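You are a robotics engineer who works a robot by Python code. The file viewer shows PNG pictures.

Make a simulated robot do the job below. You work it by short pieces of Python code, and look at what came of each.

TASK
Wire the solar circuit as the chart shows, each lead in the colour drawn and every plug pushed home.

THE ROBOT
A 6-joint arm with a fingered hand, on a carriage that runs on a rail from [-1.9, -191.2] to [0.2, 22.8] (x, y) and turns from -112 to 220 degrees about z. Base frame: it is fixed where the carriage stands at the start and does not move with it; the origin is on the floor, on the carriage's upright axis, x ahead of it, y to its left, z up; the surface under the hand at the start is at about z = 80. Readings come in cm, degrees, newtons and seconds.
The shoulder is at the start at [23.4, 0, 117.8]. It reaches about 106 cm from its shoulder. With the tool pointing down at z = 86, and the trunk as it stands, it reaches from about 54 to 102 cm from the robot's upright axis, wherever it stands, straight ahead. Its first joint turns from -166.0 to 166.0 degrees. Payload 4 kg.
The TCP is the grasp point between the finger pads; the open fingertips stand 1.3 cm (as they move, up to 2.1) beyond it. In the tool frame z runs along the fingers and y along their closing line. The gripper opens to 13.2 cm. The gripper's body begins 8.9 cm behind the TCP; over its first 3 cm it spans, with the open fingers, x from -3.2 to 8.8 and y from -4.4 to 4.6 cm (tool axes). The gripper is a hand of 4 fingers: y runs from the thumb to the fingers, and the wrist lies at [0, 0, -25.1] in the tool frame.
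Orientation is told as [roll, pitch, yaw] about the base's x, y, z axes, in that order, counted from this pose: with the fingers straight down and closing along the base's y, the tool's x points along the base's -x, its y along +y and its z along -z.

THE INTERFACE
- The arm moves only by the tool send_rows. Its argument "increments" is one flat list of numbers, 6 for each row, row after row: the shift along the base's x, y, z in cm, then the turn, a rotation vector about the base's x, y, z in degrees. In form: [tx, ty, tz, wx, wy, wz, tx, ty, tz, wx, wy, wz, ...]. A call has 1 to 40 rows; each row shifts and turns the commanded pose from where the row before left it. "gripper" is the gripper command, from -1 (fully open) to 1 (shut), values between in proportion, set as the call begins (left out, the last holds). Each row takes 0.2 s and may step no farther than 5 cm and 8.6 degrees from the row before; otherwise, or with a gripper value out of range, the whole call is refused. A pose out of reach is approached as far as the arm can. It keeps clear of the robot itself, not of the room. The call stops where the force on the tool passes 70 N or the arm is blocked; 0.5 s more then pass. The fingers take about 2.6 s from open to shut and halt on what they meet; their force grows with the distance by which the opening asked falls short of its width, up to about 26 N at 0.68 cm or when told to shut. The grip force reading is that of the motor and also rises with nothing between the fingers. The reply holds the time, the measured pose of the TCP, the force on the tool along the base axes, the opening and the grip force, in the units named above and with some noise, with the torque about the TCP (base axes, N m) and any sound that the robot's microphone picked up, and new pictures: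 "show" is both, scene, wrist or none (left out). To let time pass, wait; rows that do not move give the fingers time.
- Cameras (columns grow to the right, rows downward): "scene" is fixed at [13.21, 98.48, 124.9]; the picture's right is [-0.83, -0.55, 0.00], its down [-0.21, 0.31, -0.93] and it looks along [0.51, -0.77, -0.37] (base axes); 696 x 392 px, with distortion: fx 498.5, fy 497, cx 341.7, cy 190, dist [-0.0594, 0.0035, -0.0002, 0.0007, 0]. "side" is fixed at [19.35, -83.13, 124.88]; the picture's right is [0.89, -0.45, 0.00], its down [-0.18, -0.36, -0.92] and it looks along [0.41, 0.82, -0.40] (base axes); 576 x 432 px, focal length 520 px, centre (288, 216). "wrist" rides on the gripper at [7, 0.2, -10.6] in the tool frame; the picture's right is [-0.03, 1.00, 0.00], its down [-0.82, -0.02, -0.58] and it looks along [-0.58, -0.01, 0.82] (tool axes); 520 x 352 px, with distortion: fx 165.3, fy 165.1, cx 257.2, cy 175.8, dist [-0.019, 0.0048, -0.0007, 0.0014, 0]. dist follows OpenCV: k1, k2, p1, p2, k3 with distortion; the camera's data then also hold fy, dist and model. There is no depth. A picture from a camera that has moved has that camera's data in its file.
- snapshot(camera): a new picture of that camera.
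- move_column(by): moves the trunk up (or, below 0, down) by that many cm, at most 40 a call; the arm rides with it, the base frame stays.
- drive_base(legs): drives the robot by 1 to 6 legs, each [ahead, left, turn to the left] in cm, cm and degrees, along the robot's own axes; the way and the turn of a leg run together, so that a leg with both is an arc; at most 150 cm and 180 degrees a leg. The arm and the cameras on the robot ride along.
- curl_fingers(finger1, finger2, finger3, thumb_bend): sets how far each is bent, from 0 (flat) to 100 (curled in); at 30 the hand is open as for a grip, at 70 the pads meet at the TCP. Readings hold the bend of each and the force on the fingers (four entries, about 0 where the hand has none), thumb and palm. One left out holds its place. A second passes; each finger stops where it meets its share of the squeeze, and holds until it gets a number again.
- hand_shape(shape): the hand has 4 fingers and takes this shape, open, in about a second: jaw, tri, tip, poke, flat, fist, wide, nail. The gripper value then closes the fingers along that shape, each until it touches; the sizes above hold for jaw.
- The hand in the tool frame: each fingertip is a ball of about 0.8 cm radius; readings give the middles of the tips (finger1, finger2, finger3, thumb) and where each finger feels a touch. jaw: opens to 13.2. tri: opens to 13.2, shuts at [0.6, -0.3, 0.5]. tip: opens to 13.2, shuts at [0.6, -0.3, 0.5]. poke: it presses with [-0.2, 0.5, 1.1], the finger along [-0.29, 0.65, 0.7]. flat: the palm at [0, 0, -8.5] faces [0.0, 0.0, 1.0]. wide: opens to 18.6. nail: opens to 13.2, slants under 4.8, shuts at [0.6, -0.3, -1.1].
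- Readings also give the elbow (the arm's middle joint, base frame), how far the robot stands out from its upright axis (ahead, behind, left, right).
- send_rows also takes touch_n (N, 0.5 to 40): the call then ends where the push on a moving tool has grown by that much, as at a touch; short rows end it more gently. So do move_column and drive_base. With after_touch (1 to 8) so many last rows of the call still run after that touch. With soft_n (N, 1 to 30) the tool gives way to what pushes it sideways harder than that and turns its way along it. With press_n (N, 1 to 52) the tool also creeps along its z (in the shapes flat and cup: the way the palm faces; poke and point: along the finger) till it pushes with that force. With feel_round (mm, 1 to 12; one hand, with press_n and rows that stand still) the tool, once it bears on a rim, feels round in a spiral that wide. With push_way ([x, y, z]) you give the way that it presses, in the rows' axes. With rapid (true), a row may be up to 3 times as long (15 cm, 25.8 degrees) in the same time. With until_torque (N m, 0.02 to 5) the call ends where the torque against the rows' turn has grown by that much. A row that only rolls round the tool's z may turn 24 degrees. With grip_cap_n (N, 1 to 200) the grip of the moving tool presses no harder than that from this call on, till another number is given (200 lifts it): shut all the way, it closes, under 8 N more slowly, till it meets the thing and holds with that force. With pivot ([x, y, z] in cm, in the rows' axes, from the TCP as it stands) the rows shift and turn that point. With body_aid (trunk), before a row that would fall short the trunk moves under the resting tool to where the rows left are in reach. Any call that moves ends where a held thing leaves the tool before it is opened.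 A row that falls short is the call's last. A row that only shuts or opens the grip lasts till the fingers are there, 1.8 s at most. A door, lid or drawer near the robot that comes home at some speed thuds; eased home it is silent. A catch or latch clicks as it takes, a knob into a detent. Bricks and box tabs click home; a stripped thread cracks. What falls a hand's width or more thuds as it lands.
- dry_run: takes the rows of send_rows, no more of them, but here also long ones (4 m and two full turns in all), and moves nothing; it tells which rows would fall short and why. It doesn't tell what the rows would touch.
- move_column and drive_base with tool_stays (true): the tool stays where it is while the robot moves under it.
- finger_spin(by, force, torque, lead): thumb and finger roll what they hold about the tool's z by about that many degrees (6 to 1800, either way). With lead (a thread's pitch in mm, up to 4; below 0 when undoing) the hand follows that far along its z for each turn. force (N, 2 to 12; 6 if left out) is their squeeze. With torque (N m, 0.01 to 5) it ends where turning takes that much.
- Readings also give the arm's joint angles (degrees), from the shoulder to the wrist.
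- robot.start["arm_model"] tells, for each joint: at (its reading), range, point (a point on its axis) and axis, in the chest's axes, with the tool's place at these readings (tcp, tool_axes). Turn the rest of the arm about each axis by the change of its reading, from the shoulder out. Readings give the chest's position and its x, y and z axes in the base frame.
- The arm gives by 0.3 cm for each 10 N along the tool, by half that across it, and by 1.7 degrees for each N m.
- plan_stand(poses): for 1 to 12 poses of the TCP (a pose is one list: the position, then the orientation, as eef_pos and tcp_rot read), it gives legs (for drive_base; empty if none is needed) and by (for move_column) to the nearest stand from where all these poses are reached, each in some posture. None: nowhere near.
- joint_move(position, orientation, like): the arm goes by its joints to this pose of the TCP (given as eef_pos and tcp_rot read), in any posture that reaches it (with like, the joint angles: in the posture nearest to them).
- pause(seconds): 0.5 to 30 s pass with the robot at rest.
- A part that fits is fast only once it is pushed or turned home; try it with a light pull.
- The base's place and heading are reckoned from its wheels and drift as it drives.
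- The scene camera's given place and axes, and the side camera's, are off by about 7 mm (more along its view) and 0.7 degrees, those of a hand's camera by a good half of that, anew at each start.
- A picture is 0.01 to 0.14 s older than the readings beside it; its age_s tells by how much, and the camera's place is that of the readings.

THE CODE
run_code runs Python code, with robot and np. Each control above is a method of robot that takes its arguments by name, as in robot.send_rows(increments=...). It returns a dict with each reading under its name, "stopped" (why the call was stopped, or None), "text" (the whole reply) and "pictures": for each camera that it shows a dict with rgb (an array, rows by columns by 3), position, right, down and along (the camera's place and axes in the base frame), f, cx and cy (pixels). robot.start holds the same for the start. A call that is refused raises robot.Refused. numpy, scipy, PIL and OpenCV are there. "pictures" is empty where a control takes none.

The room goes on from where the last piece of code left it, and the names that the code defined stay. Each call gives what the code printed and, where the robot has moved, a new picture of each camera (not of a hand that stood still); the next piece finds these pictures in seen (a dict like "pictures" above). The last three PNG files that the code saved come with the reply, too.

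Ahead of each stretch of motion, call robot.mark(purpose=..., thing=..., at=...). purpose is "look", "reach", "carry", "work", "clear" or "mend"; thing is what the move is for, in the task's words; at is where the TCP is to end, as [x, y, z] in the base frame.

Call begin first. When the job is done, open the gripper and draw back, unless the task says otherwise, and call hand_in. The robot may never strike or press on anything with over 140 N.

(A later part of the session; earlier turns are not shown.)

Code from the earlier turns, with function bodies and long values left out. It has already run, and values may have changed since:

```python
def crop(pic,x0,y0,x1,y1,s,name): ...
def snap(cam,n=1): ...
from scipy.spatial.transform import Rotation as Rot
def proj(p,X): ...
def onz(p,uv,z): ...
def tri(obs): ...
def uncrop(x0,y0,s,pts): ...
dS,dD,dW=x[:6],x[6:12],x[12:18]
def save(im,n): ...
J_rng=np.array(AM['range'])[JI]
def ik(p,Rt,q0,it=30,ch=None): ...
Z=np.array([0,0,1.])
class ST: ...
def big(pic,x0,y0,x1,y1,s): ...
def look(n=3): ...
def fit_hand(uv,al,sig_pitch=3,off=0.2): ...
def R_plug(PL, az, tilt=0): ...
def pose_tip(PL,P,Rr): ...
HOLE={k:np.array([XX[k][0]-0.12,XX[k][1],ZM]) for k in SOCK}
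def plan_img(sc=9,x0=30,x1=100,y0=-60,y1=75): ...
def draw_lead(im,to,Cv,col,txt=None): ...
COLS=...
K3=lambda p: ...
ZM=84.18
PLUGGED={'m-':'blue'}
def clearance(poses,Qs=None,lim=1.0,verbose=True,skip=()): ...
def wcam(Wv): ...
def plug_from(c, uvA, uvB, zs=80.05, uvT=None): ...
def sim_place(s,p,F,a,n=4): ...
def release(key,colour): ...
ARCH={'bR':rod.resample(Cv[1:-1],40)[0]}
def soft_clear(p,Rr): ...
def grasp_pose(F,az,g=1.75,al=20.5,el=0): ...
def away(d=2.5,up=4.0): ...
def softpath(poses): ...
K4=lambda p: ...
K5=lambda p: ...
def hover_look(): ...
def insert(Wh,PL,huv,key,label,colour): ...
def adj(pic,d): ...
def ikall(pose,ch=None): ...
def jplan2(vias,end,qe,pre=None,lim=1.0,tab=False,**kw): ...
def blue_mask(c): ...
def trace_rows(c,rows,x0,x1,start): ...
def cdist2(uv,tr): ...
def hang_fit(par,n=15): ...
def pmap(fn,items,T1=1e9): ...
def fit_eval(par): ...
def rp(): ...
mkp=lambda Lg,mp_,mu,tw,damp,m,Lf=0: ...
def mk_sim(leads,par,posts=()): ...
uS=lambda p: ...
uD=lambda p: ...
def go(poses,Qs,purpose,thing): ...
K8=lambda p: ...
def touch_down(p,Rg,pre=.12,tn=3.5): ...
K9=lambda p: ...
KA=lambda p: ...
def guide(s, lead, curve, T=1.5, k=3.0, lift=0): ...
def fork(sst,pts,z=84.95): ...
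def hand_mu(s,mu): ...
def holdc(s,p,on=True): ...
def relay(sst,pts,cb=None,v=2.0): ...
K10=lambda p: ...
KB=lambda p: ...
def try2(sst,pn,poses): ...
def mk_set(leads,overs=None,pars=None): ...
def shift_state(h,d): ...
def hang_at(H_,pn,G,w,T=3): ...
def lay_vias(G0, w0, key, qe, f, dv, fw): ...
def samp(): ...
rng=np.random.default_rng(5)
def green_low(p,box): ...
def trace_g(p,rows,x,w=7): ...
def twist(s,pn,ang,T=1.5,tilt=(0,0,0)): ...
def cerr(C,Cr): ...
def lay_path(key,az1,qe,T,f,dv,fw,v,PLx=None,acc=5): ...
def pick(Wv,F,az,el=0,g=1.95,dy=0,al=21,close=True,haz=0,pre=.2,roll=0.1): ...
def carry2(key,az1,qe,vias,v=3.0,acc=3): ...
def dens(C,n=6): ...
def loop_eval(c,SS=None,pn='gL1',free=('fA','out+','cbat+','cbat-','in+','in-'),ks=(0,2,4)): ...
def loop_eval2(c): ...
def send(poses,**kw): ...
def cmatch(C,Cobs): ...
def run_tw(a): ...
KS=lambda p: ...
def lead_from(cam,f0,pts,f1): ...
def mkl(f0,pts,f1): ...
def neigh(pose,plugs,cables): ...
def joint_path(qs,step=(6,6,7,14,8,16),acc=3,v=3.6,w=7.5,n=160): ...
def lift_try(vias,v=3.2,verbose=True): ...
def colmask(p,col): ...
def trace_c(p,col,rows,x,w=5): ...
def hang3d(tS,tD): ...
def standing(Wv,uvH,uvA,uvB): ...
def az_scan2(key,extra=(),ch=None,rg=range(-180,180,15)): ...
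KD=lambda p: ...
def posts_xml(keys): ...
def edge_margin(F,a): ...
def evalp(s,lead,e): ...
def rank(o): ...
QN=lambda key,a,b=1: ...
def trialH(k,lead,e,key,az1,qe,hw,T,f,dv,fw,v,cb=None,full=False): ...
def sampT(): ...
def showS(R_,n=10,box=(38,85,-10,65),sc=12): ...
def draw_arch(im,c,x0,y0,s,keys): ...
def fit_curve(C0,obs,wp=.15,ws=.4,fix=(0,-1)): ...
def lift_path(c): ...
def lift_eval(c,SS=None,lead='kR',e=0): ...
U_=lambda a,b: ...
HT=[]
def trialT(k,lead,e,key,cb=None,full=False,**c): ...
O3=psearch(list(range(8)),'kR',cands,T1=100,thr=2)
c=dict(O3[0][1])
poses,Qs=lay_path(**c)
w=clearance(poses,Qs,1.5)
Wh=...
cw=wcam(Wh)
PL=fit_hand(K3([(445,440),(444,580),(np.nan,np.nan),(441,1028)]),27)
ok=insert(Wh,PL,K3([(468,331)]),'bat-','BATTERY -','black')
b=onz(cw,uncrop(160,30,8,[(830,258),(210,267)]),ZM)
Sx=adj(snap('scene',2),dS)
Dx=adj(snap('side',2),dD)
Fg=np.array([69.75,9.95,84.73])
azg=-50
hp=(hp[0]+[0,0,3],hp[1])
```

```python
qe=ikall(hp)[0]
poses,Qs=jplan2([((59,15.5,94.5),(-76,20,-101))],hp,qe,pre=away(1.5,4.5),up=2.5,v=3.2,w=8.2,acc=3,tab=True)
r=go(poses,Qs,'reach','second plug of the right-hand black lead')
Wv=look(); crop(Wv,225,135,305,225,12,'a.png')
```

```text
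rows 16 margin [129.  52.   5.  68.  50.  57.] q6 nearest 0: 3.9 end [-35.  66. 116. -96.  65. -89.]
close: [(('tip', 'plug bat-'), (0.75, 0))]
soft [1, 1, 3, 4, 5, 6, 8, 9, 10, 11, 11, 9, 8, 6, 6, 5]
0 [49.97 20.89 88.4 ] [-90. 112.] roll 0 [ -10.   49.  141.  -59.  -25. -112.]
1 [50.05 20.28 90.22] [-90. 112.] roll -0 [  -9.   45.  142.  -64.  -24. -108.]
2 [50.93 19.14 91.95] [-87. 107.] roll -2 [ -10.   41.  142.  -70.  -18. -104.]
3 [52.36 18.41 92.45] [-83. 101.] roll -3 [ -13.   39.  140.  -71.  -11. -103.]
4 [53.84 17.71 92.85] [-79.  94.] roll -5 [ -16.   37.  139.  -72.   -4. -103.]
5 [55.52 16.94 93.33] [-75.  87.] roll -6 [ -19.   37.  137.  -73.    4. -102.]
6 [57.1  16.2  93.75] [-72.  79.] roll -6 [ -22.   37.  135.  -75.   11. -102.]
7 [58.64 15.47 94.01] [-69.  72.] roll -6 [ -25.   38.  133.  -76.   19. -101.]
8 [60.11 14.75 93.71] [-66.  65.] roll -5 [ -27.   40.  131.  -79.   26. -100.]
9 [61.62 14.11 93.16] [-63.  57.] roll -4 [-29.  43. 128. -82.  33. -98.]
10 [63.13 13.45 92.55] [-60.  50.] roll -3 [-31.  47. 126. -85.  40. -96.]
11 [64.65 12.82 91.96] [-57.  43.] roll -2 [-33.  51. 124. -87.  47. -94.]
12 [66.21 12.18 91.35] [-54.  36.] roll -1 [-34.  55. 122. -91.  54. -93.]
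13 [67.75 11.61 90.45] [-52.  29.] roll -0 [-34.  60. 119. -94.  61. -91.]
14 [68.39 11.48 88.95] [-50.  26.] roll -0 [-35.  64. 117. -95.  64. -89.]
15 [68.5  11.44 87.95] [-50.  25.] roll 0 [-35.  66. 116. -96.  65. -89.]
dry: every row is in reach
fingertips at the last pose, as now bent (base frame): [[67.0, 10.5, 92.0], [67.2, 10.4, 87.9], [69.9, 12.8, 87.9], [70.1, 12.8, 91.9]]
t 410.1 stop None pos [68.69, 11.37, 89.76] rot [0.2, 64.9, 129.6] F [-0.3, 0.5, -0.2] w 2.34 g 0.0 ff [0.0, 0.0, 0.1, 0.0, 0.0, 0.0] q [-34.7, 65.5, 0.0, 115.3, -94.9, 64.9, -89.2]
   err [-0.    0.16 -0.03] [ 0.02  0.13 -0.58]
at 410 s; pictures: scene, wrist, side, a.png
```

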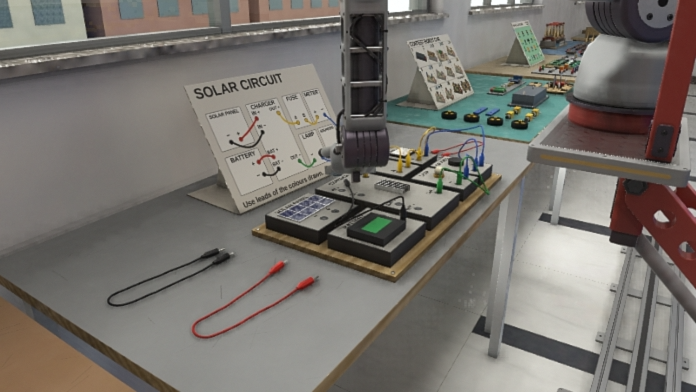

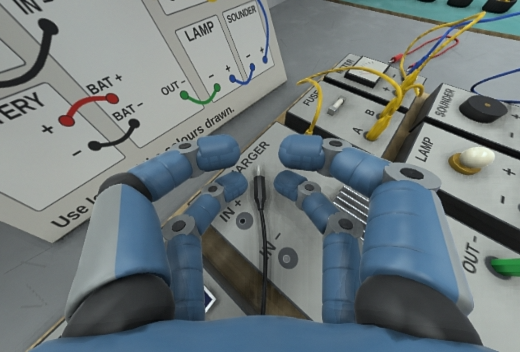

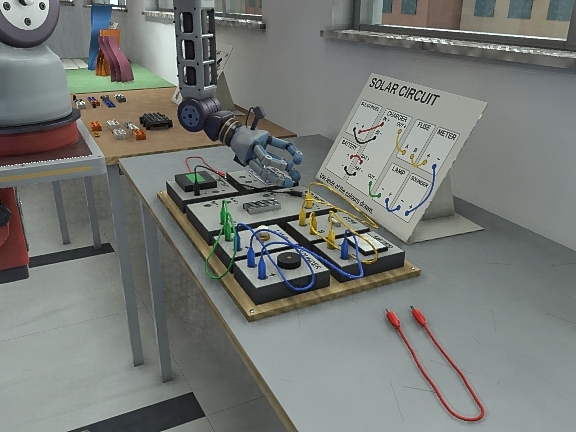

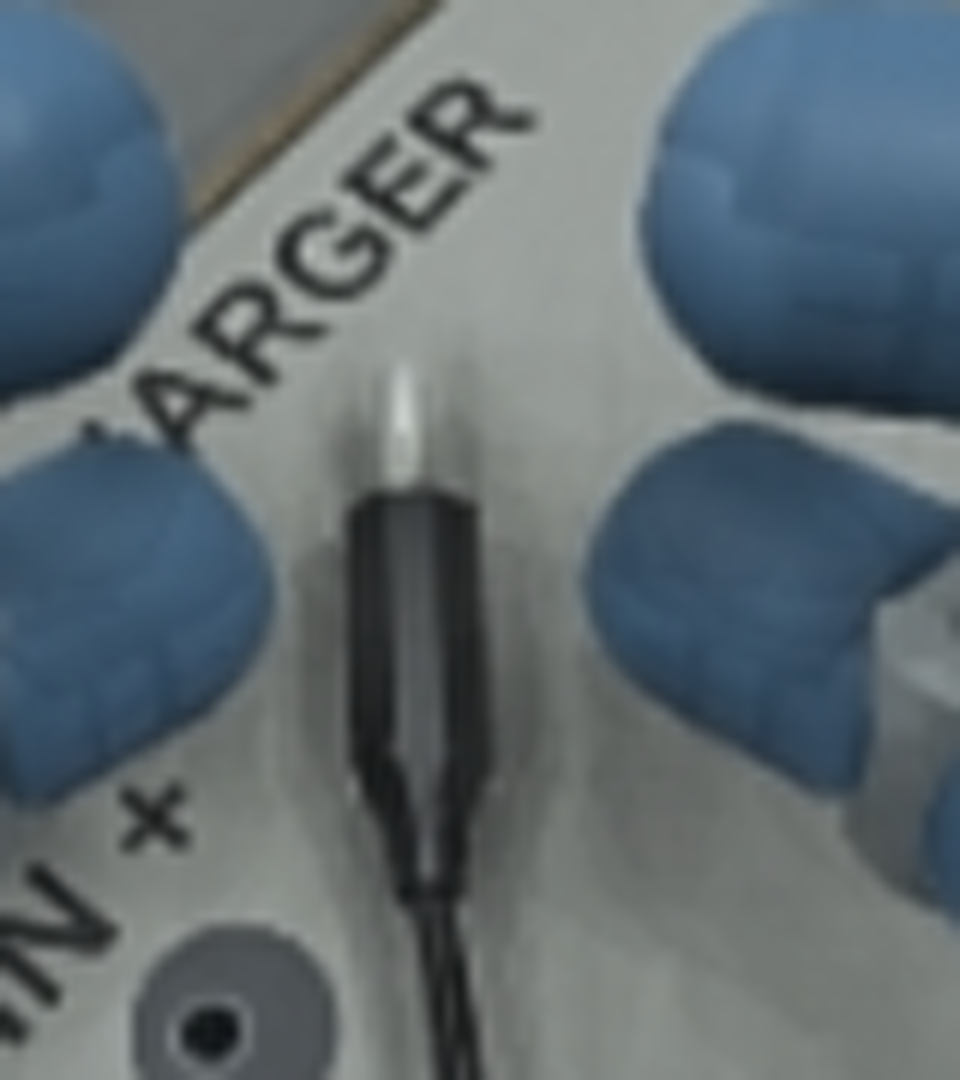

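```python
cw=wcam(Wv)
Fq,azq=plug_from(cw,K4([(410,490)]),K4([(432,897)]),zs=84.2,uvT=K4([(402,360)]))
print('bore in+',onz(cw,K4([(210,1032)]),ZM),HOLE['in+'],'in-',onz(cw,np.array([(286,259.5)]),ZM),HOLE['in-'])
robot.mark(purpose='reach',thing='second plug of the right-hand black lead',at=[float(x) for x in grasp_pose(Fq,azq,g=1.95,al=23)[0]])
Wg=pick(Wv,Fq,azq,al=23)
```

```text
pin 1.63 F [70.06 10.02 84.75] az -48.4 len 3.41
bore in+ [[68.64 14.31 84.18]] [68.42 14.48 84.18] in- [[63.59 14.44 84.18]] [63.25 14.23 84.18]
close: [(('dist', 'box3'), (0.01, 0)), (('tip', 'box3'), (0.09, 0))]
t 413.4 stop None pos [68.96, 11.2, 86.88] rot [-0.1, 67.3, 131.6] F [0.3, 0.3, 6.8] w 2.3 g 3.7 ff [0.0, 4.4, 1.6, 0.0, 0.0, 0.0] q [-34.8, 70.7, 0.0, 112.8, -98.1, 67.8, -86.2]
   err [-0.06  0.12  0.74] [-0.11 -0.02 -0.43]
G [68.81 11.38 85.03] mean [0.34, -0.14, 6.33] [None, [-2.35, 1.66, 1.45], [-2.35, -1.67, 1.41], None]
curl 75 bend [70.0, 69.0, 68.0, 52.0] ff [0.0, 4.8, 6.9, 0.0, 0.1, 0.0] F [0.46, -0.58, 4.35] [[1.79, 1.7, -1.34], [-1.73, 1.17, 0.27], [-1.82, -1.19, 0.34], [1.87, -2.0, -1.12]] [None, [-1.91, 0.74, 0.47], [-2.04, -0.76, 0.78], None] None
at 414 s; pictures: scene, wrist, side, a.png
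```

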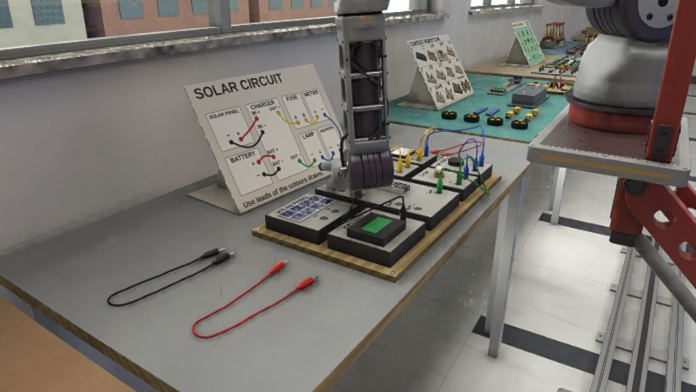

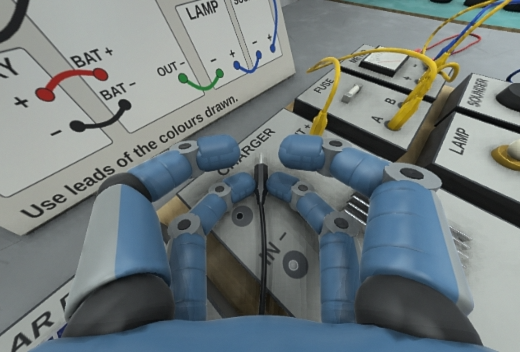

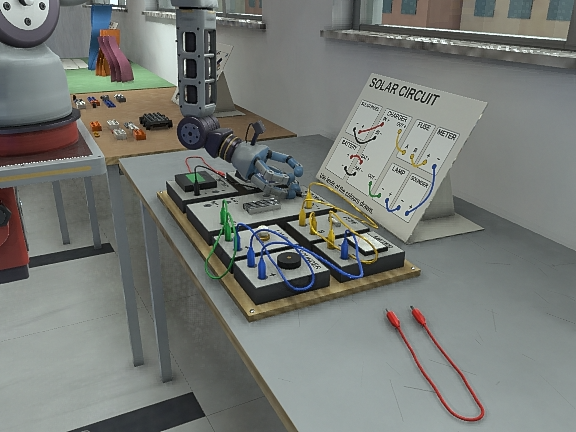

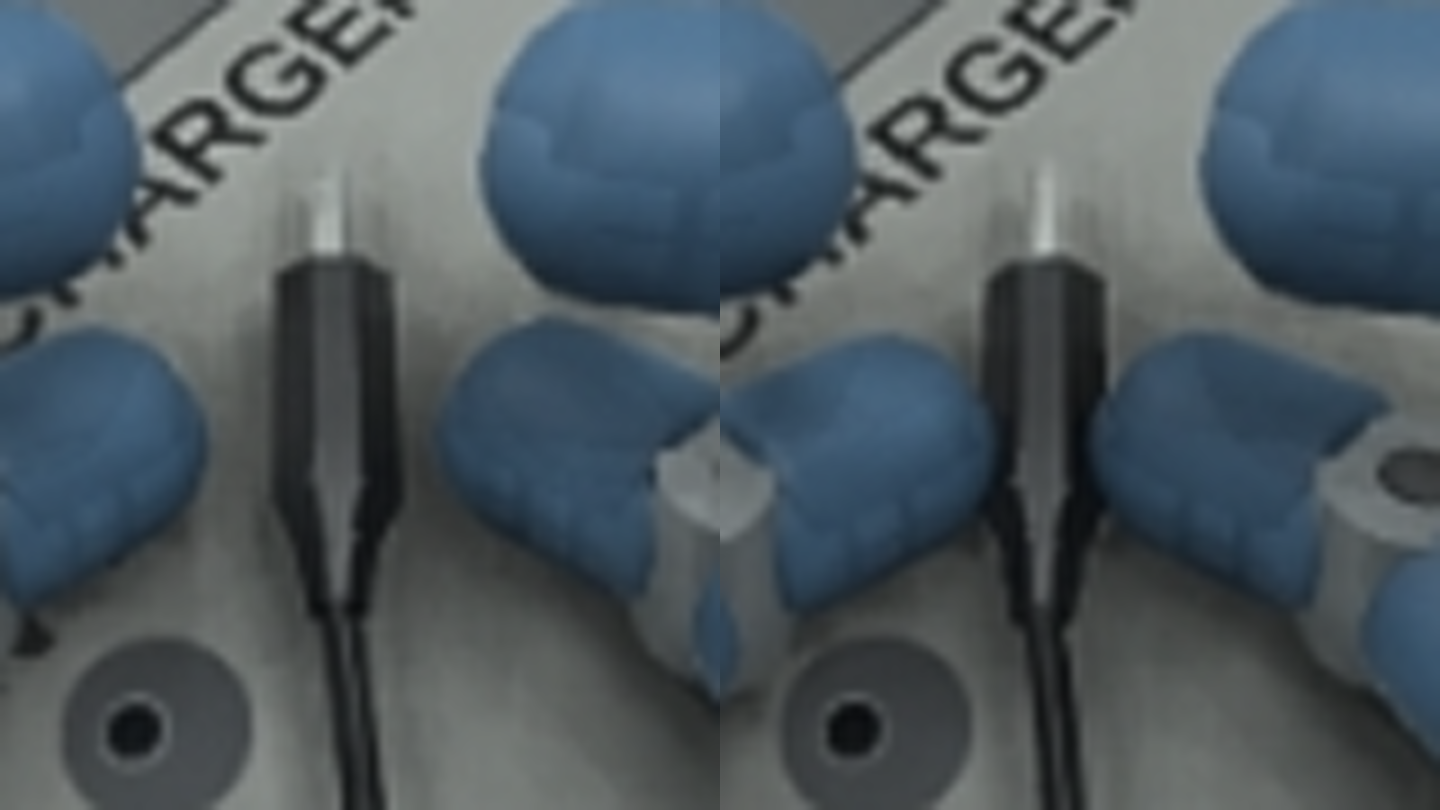

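```python
PLfirst=PL; PL=fit_hand(K5([(1044,160),(1044,257),(1043,500),(1043,615)]),23)
Fn=ST.cp+ST.cR@PL['F']; an=ST.cR@PL['a']
uv=uncrop(310,160,7,[(275,195),(298,240),(300,300),(275,365),(225,410)]); fl=onz(Sx,uv,84.35); print(fl)
cur=np.r_[[[50,21.3,87.6],[50.4,21.7,89.6],[53,24,88.2],[56,26.5,86],[58.8,28.5,84],[59.7,28,83.5]],fl[::-1][:-1],[Fn-3.4*an]]; print(np.linalg.norm(np.diff(cur,axis=0),axis=1).sum())
def seated_states(c,lead,e,key,cur,Fn,an,tw=((0,0),(0,0),(0,0),(40,40),(-40,-40),(40,-40))):
    out=[]; sv=PLUGGED.pop(key)
    for k,(t0,t1) in enumerate(tw):
        trialT(k,lead,**c); s=HT[k][0][0]; p0,p1=f'{lead}{e}',f'{lead}{1-e}'
        F0,a0=s.plug(p0); s.move(p0,[(F0+(HOLE[key]-F0)*f,Rot.from_rotvec(np.cross(a0,-Z)*f).as_matrix()) for f in (.5,1)])
        s.hold(p1); sim_place(s,p1,Fn,an); guide(s,lead,cur[::(1 if e==0 else -1)],T=1.0)
        if t0: twist(s,p0,t0,T=.5)
        if t1: twist(s,p1,t1,T=.5)
        s.wait(.7); out.append((s,s.state())); print(s.curve(lead)[8].round(1),end=' ')
    PLUGGED[key]=sv; return out
SG=seated_states(dict(O3[0][1]),'kR',0,'bat-',cur,Fn,an)
q_now=ik(ST.cp,ST.cR,ST.q,ch=ST.chest)[0]
def loop_eval(c,pn='kR1',free=('bat+','cbat+','sol+','sol-','in+','in-'),ks=(0,3,4,5)):
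    ps,Qs=carry2(**c); out=[]
    for k in ks:
        C1,C2=try2(SG[k],pn,ps); Cd=dens(C2); Ch=dens(C1[1:11] if pn[-1]=='1' else C1[6:-1])
        out.append((min(np.linalg.norm(Cd[:,:2]-HOLE[f][:2],axis=1).min() for f in free),C2,np.linalg.norm(Ch[:,:2]-HOLE[c['key']][:2],axis=1).min()))
    return np.mean([min(o[0],4.2)+.5*min(o[2],3) for o in out])+.5*min(o[0] for o in out),out,len(ps),Qs[:,2].max()
QE={a:ikall(pose_tip(PL,HOLE['cbat-']+[0,0,1],R_plug(PL,a)))[1] for a in (-90,-60,-30,-20)}; print(QE)
cands=[]
for i in range(200):
    a=int(rng.choice([-90,-60,-30,-20]))
    cands.append(dict(key='cbat-',az1=a,qe=QE[a].round(0).tolist(),vias=[([U_(54,64),U_(11,22),U_(93,104)],U_(.3,.6))]+([([U_(45,52),U_(11,20),U_(94,102)],U_(.7,1))] if rng.random()<.6 else [])))
O4=pmap(loop_eval,cands,T1=110); O4.sort(key=lambda o:-(o[1][0]-.05*o[1][2]-max(0,o[1][3]-145))); print(len(O4))
im,to=plan_img(14,33,80,-5,45)
for i,(c,o) in enumerate(O4[:8]):
    print(c['az1'],c['vias'],'%.1f'%o[0],o[2],round(o[3]),[x[1][8].round(0).tolist() for x in o[1]])
    if i<2:
        for x in o[1]: draw_lead(im,to,x[1],COLS[i])
save(im,'a.png')
```

```text
F [-1.24 -0.04  2.22] pitch 23.0 yaw 1.0 g 1.90 tip [-0.61 -0.01  3.7 ] res [ 0.14 -0.34 -0.16  0.5   0.03 -1.35  0.03  0.27 -0.02  0.01]
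[[67.45 12.4  84.35]
 [64.87 15.18 84.35]
 [62.38 19.07 84.35]
 [60.54 23.35 84.35]
 [60.12 26.58 84.35]]
33.51661196334431
[60.1 28.8 83. ] [59.9 28.8 83.1] [60.  28.7 82.6] [60.1 29.2 83.2] [59.8 28.6 82.6] [59.6 28.6 82.6] {-90: array([   2.09,   48.74,  142.57,  -64.99,  -25.61, -119.63]), -60: array([  -0.33,   48.62,  133.55, -112.49,  -22.15,  -97.79]), -30: array([  -6.01,   49.53,  125.99, -147.17,  -26.71,  -86.46]), -20: array([  -8.32,   49.87,  124.07, -155.12,  -28.43,  -86.14])}
102
-60 [([61.2, 11.7, 94.5], 0.5), ([50.7, 19.5, 101.1], 0.9)] 6.1 18 143 [[35.0, 16.0, 93.0], [35.0, 13.0, 89.0], [35.0, 18.0, 92.0], [64.0, 19.0, 87.0]]
-30 [([56.9, 21.4, 100.3], 0.3), ([48.1, 19.0, 97.7], 0.9)] 6.3 19 145 [[35.0, 17.0, 93.0], [35.0, 14.0, 88.0], [35.0, 18.0, 93.0], [63.0, 19.0, 86.0]]
-20 [([62.1, 14.6, 94.8], 0.4), ([50.4, 19.7, 98.0], 0.7)] 5.8 16 143 [[35.0, 17.0, 93.0], [35.0, 14.0, 88.0], [63.0, 19.0, 87.0], [63.0, 19.0, 86.0]]
-30 [([63.3, 12.2, 95.9], 0.4), ([51.8, 16.4, 99.9], 0.8)] 5.8 17 142 [[35.0, 17.0, 93.0], [35.0, 14.0, 88.0], [63.0, 18.0, 87.0], [63.0, 19.0, 86.0]]
-30 [([59.1, 18.4, 103.0], 0.5)] 5.8 17 143 [[35.0, 17.0, 93.0], [35.0, 14.0, 88.0], [63.0, 18.0, 87.0], [63.0, 19.0, 86.0]]
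-20 [([63.7, 17.2, 96.0], 0.6), ([49.8, 14.9, 97.1], 0.7)] 5.8 18 143 [[35.0, 17.0, 93.0], [35.0, 14.0, 88.0], [63.0, 19.0, 87.0], [63.0, 19.0, 86.0]]
-30 [([62.2, 20.8, 98.7], 0.5), ([49.6, 16.4, 100.5], 0.9)] 5.8 18 141 [[35.0, 17.0, 93.0], [35.0, 14.0, 88.0], [63.0, 18.0, 87.0], [63.0, 19.0, 86.0]]
-30 [([55.8, 21.8, 99.6], 0.3)] 5.8 18 144 [[35.0, 17.0, 93.0], [35.0, 14.0, 88.0], [63.0, 18.0, 87.0], [63.0, 19.0, 86.0]]
at 414 s; pictures: a.png
```

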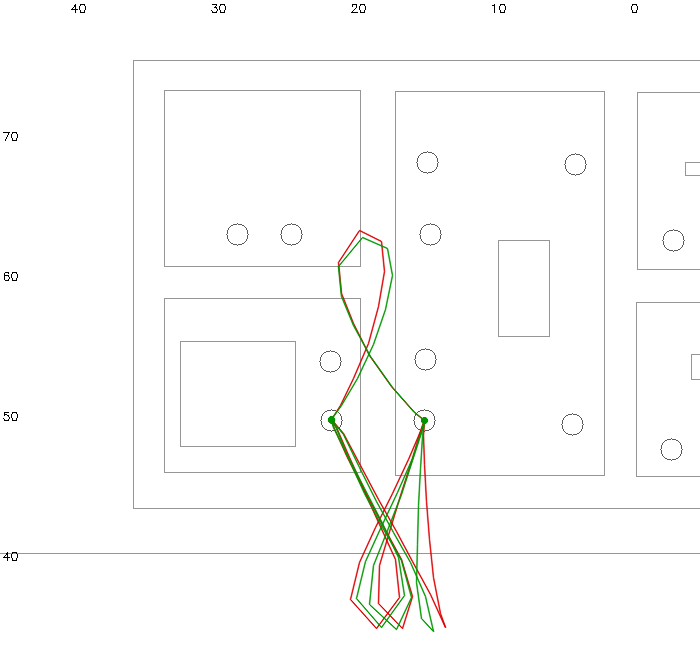

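```python
cands=[]
for i in range(400):
    a=int(rng.choice([-90,-60,-30,-20]))
    cands.append(dict(key='cbat-',az1=a,qe=QE[a].round(0).tolist(),vias=[([U_(52,62),U_(14,30),U_(93,106)],U_(.3,.7)),([U_(40,49),U_(16,32),U_(92,104)],U_(.7,1.1))]+([([U_(42,48),U_(12,18),U_(91,96)],U_(.9,1.1))] if rng.random()<.4 else [])))
def le2(c):
    ps,Qs=carry2(**c)
    if Qs[:,2].max()>145.5 or np.abs(Qs[:,3]).max()>162: return None
    return loop_eval(c,ks=(5,4,0,3))
O5=pmap(le2,cands,T1=160); O5.sort(key=lambda o:-(o[1][0]-.05*o[1][2])); print(len(O5))
for i,(c,o) in enumerate(O5[:10]): print(c['az1'],c['vias'],'%.1f'%o[0],o[2],round(o[3]),[x[1][8].round(0).tolist() for x in o[1]])
```

```text
123
-60 [([54.8, 27.4, 98.8], 0.6), ([48.9, 18.5, 96.1], 0.9)] 7.8 18 141 [[35.0, 17.0, 95.0], [35.0, 18.0, 92.0], [35.0, 16.0, 93.0], [35.0, 13.0, 89.0]]
-60 [([61.1, 29.8, 93.4], 0.5), ([48.6, 20.9, 98.8], 0.7)] 7.8 19 145 [[35.0, 17.0, 95.0], [35.0, 18.0, 92.0], [35.0, 16.0, 93.0], [35.0, 13.0, 89.0]]
-60 [([53.6, 26.0, 102.9], 0.6), ([45.9, 21.8, 99.2], 0.9)] 7.8 19 145 [[35.0, 17.0, 95.0], [35.0, 18.0, 92.0], [35.0, 16.0, 93.0], [35.0, 13.0, 89.0]]
-60 [([58.8, 29.7, 96.2], 0.6), ([48.2, 23.5, 98.2], 1.0)] 7.8 19 139 [[35.0, 17.0, 95.0], [35.0, 18.0, 92.0], [35.0, 16.0, 93.0], [35.0, 13.0, 89.0]]
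-90 [([58.3, 29.5, 96.0], 0.6), ([46.0, 31.5, 97.1], 0.9)] 7.8 20 145 [[36.0, 17.0, 96.0], [35.0, 17.0, 91.0], [35.0, 15.0, 93.0], [36.0, 11.0, 88.0]]
-60 [([61.6, 21.4, 96.3], 0.6), ([45.4, 23.2, 102.2], 1.0)] 7.8 20 145 [[35.0, 17.0, 95.0], [35.0, 18.0, 92.0], [35.0, 16.0, 93.0], [35.0, 13.0, 89.0]]
-60 [([57.8, 16.7, 106.0], 0.7), ([46.9, 17.9, 95.8], 1.0)] 7.8 20 144 [[35.0, 17.0, 95.0], [35.0, 18.0, 92.0], [35.0, 16.0, 93.0], [35.0, 13.0, 89.0]]
-60 [([59.8, 26.5, 95.0], 0.4), ([48.6, 22.4, 102.2], 1.0)] 7.8 20 143 [[35.0, 17.0, 95.0], [35.0, 18.0, 92.0], [35.0, 16.0, 93.0], [35.0, 13.0, 89.0]]
-60 [([61.8, 16.4, 103.9], 0.7), ([48.2, 19.0, 98.5], 0.8)] 7.8 20 145 [[35.0, 17.0, 95.0], [35.0, 18.0, 92.0], [35.0, 16.0, 93.0], [35.0, 13.0, 89.0]]
-60 [([59.5, 28.6, 97.7], 0.5), ([46.5, 24.4, 99.5], 0.8)] 7.8 20 145 [[35.0, 17.0, 95.0], [35.0, 18.0, 92.0], [35.0, 16.0, 93.0], [35.0, 13.0, 89.0]]
at 414 s; pictures: none, as the robot has not moved
```

```python
c=dict(key='cbat-',az1=-60,qe=QE[-60].round(0).tolist(),vias=[([55,25,101],.65),([46,21.5,97.5],1.0)])
o=loop_eval(c,ks=(5,4,0,3,1,2)); print(o[0],o[2],o[3],[x[1][8].round(0).tolist() for x in o[1]])
poses,Qs=carry2(**c); print(np.minimum(Qs-J_rng[:,0],J_rng[:,1]-Qs).min(0).round(0),np.abs(Qs[:,4]).min()); w=clearance(poses,Qs,1.5); softpath(poses)
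if o[0]>7.5 and o[3]<145.5:
    r=go(poses,Qs,'carry','second black plug to CHARGER BAT-'); Wh=hover_look()
    save(np.hstack([big(ST.S,350,150,490,260,5),big(ST.D,130,140,280,250,5)]),'b.png')
```

```text
7.777137348695788 19 142.3723151401058 [[35.0, 17.0, 95.0], [35.0, 18.0, 92.0], [35.0, 16.0, 93.0], [35.0, 13.0, 89.0], [35.0, 16.0, 92.0], [35.0, 16.0, 90.0]]
[128.  47.   5.  47.  47.  74.] 3.9613693929212452
close: [(('dist', 'box3'), (0.88, 0)), (('tip', 'box3'), (0.95, 0))]
soft [4, 6, 7, 8, 10, 10, 9, 9, 10, 9, 8, 8, 8, 7, 5, 4, 5, 4, 4]
dry: every row is in reach
fingertips at the last pose, as now bent (base frame): [[50.4, 10.0, 88.8], [49.0, 13.8, 88.8], [51.0, 15.0, 88.7], [53.7, 12.0, 88.7]]
t 418.7 stop None pos [50.75, 12.71, 88.45] rot [-0.7, -23.1, 120.1] F [0.0, 0.5, 0.3] w 2.27 g 5.3 ff [0.0, 4.7, 4.6, 0.0, 0.0, 0.0] q [-0.1, 48.5, 0.0, 133.3, -113.9, -22.4, -96.1]
   err [-0.13 -0.17  0.11] [-0.15  0.37 -0.17]
at 419 s; pictures: scene, wrist, side, a.png, b.png
```

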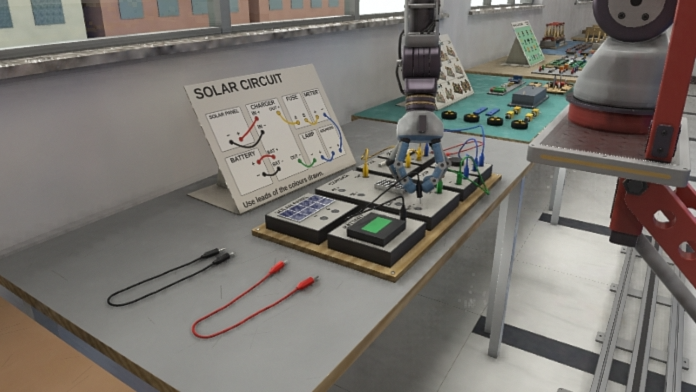

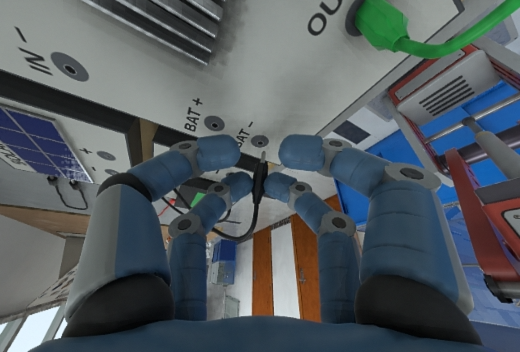

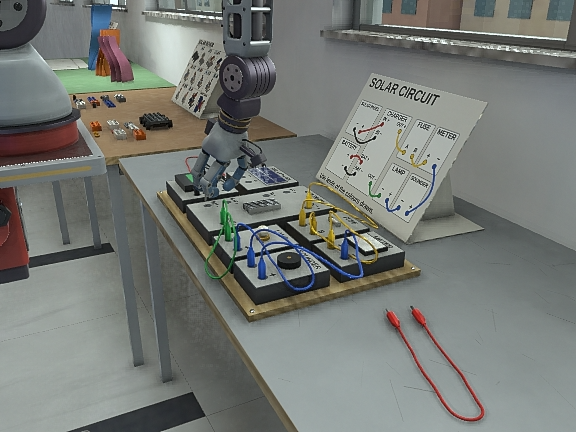

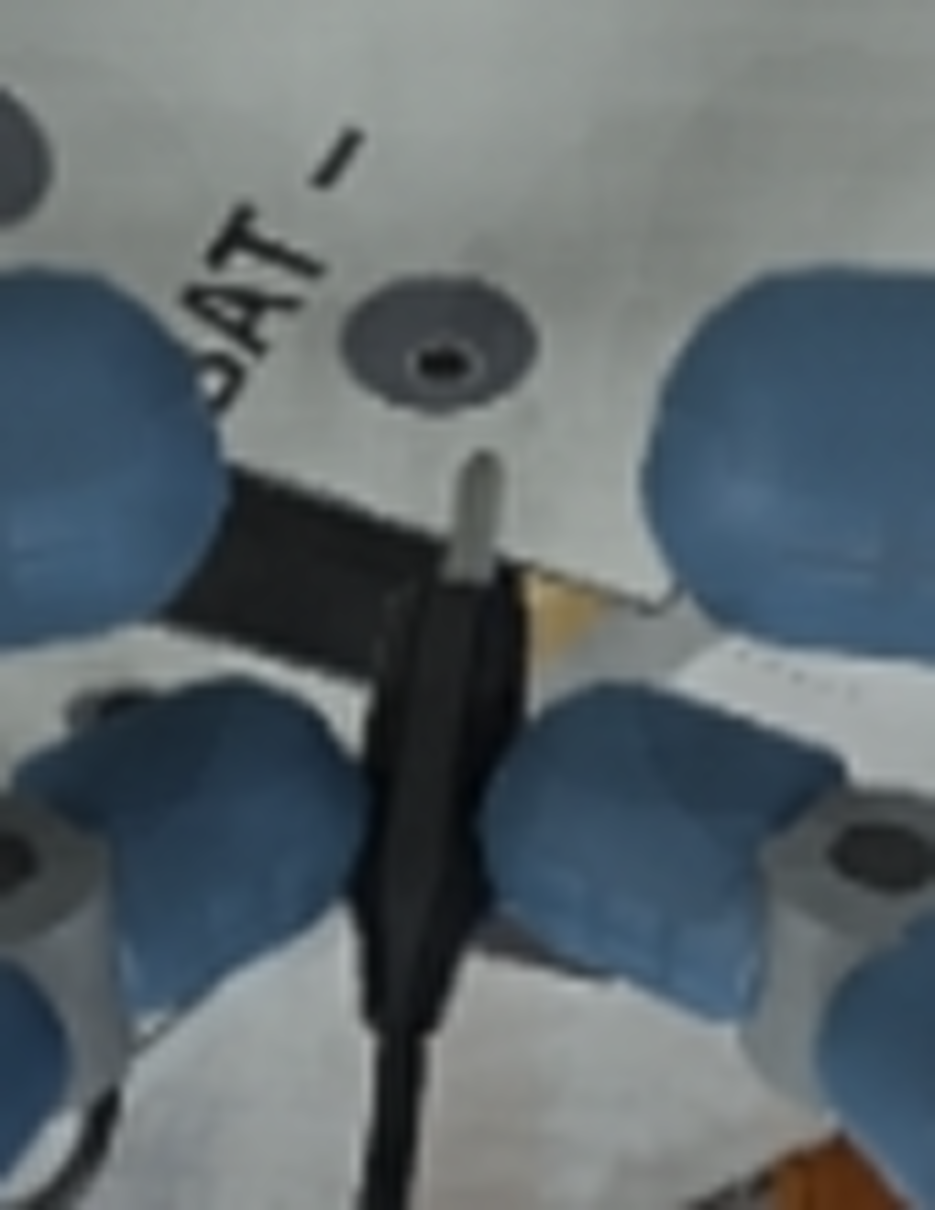

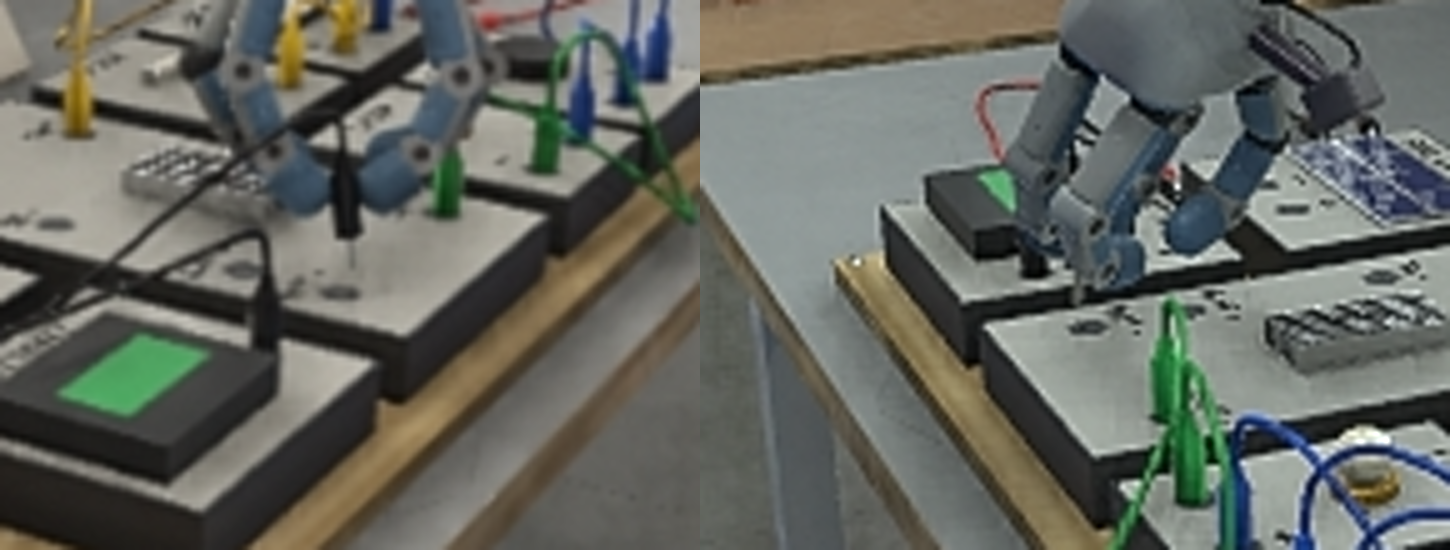

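```python
save(big(ST.S,330,160,440,240,12),'a.png'); save(big(ST.D,180,145,270,205,14),'b.png'); crop(Wh,130,150,280,255,9,'c.png')
```

```text
at 419 s; pictures: a.png, b.png, c.png
```

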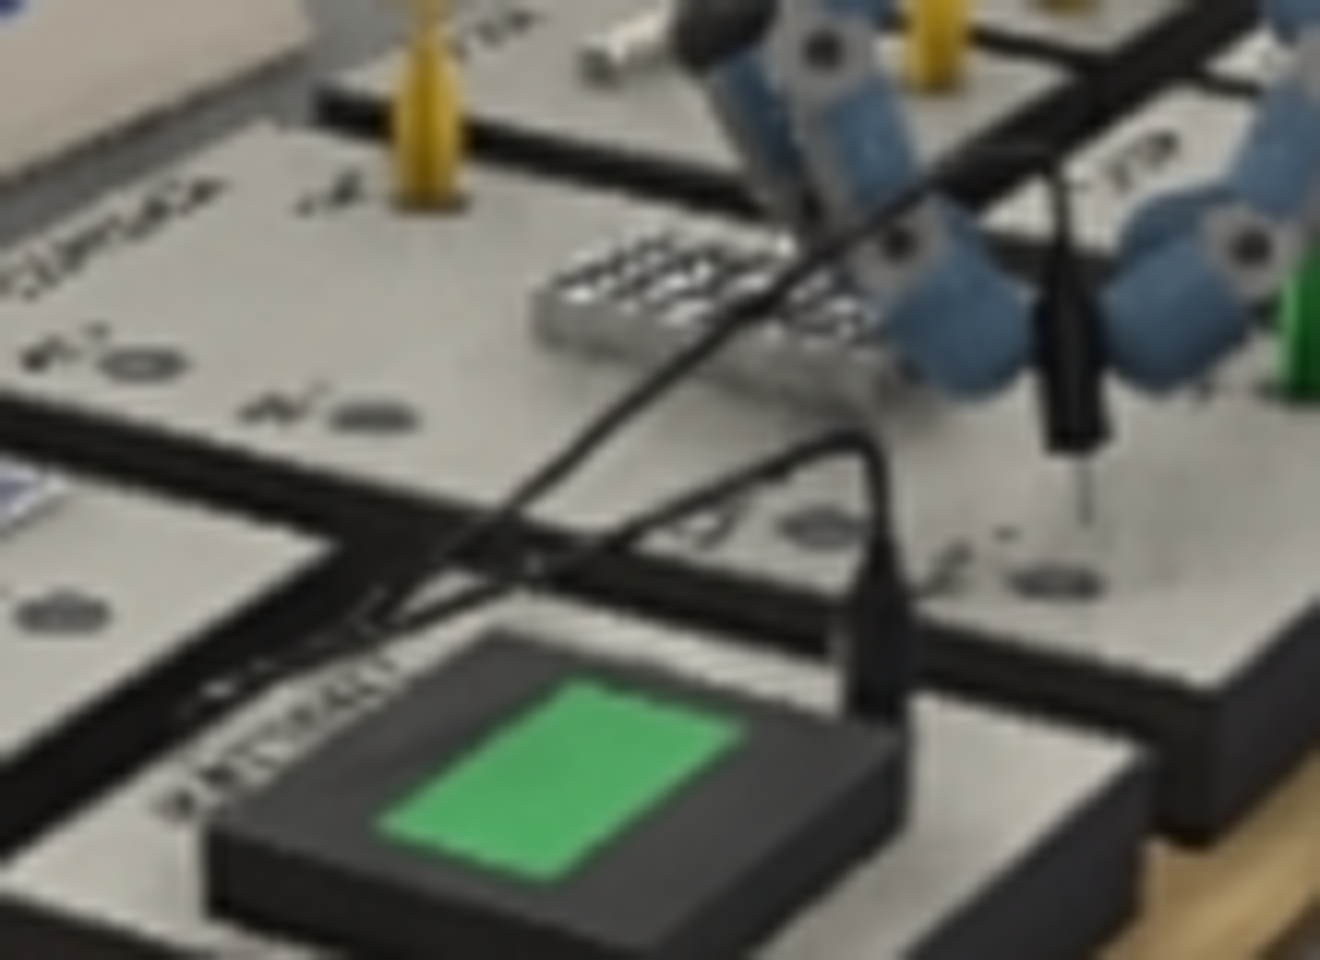

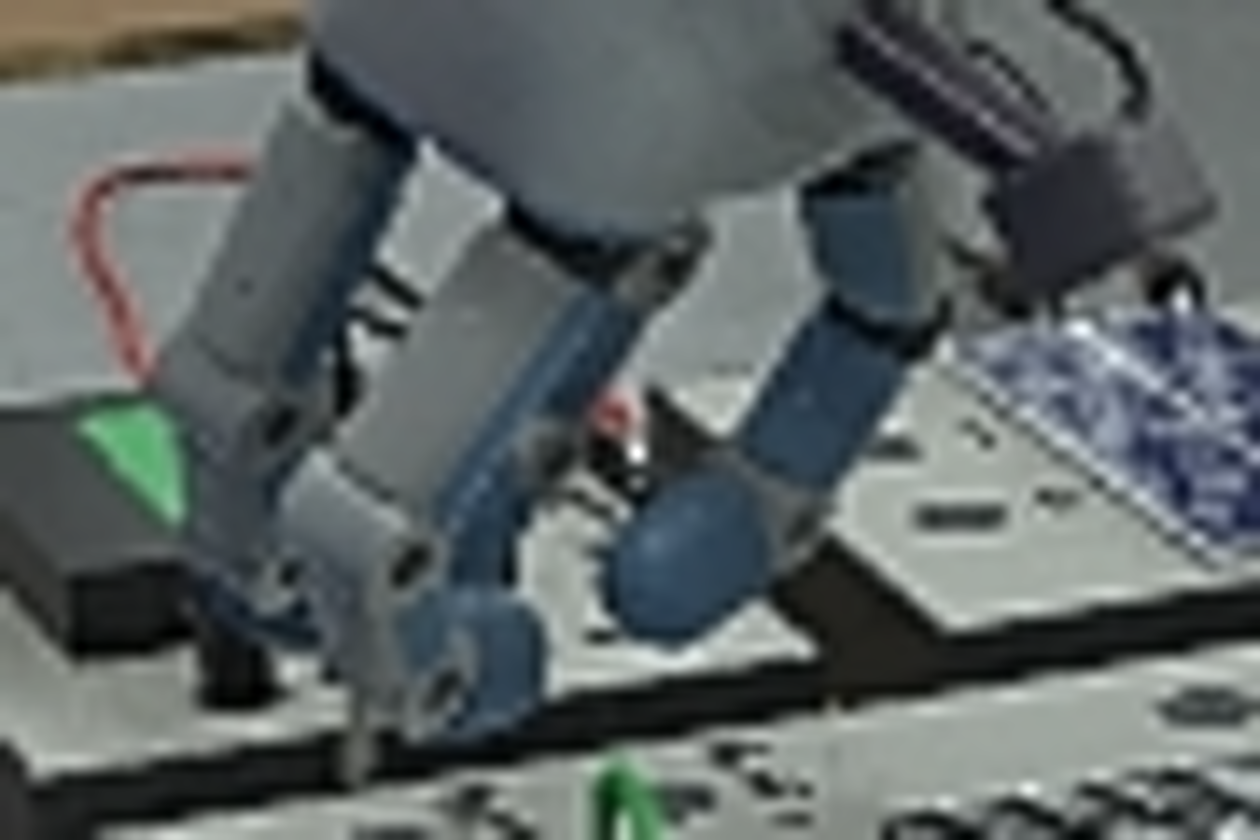

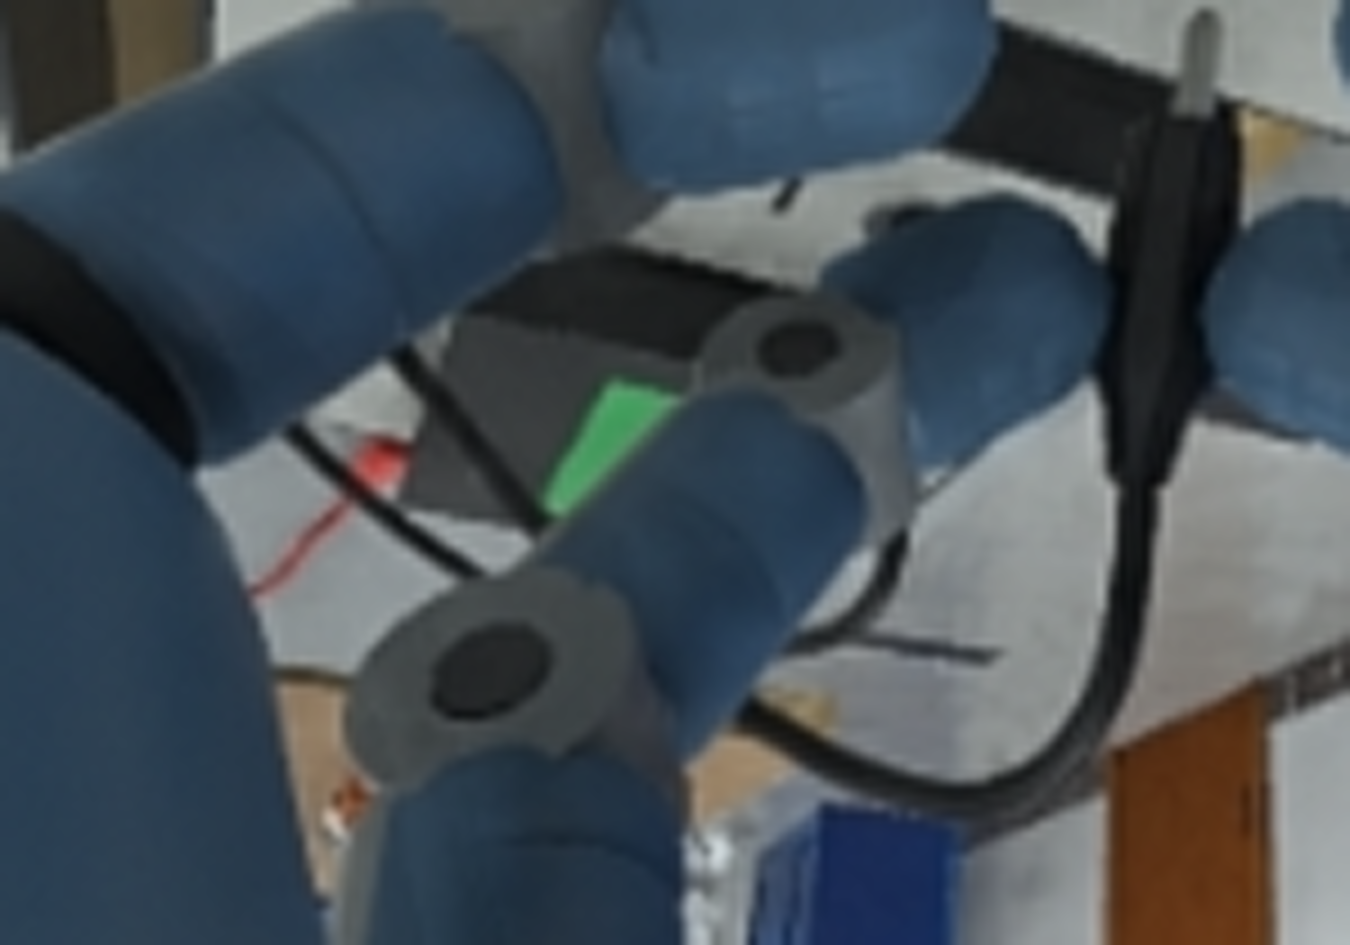

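```python
import inspect, types
names=[k for k,v in globals().items() if isinstance(v,types.FunctionType)]
S_=adj(snap('scene',2),dS); D_=adj(snap('side',2),dD)
def around(p,X,r,s,name):
    u,v=proj(p,np.array([X]))[0]
    crop(p,int(u-r),int(v-r*0.75),int(u+r),int(v+r*0.75),s,name); return int(u-r),int(v-r*0.75)
print(around(S_,[56,22,86],110,5,'a.png'))
print(around(D_,[56,22,86],80,7,'b.png'))
Wv=look()
crop(Wv,0,0,520,352,2.2,'c.png')
```

```text
(262, 124)
(141, 121)
at 419 s; pictures: a.png, b.png, c.png
```

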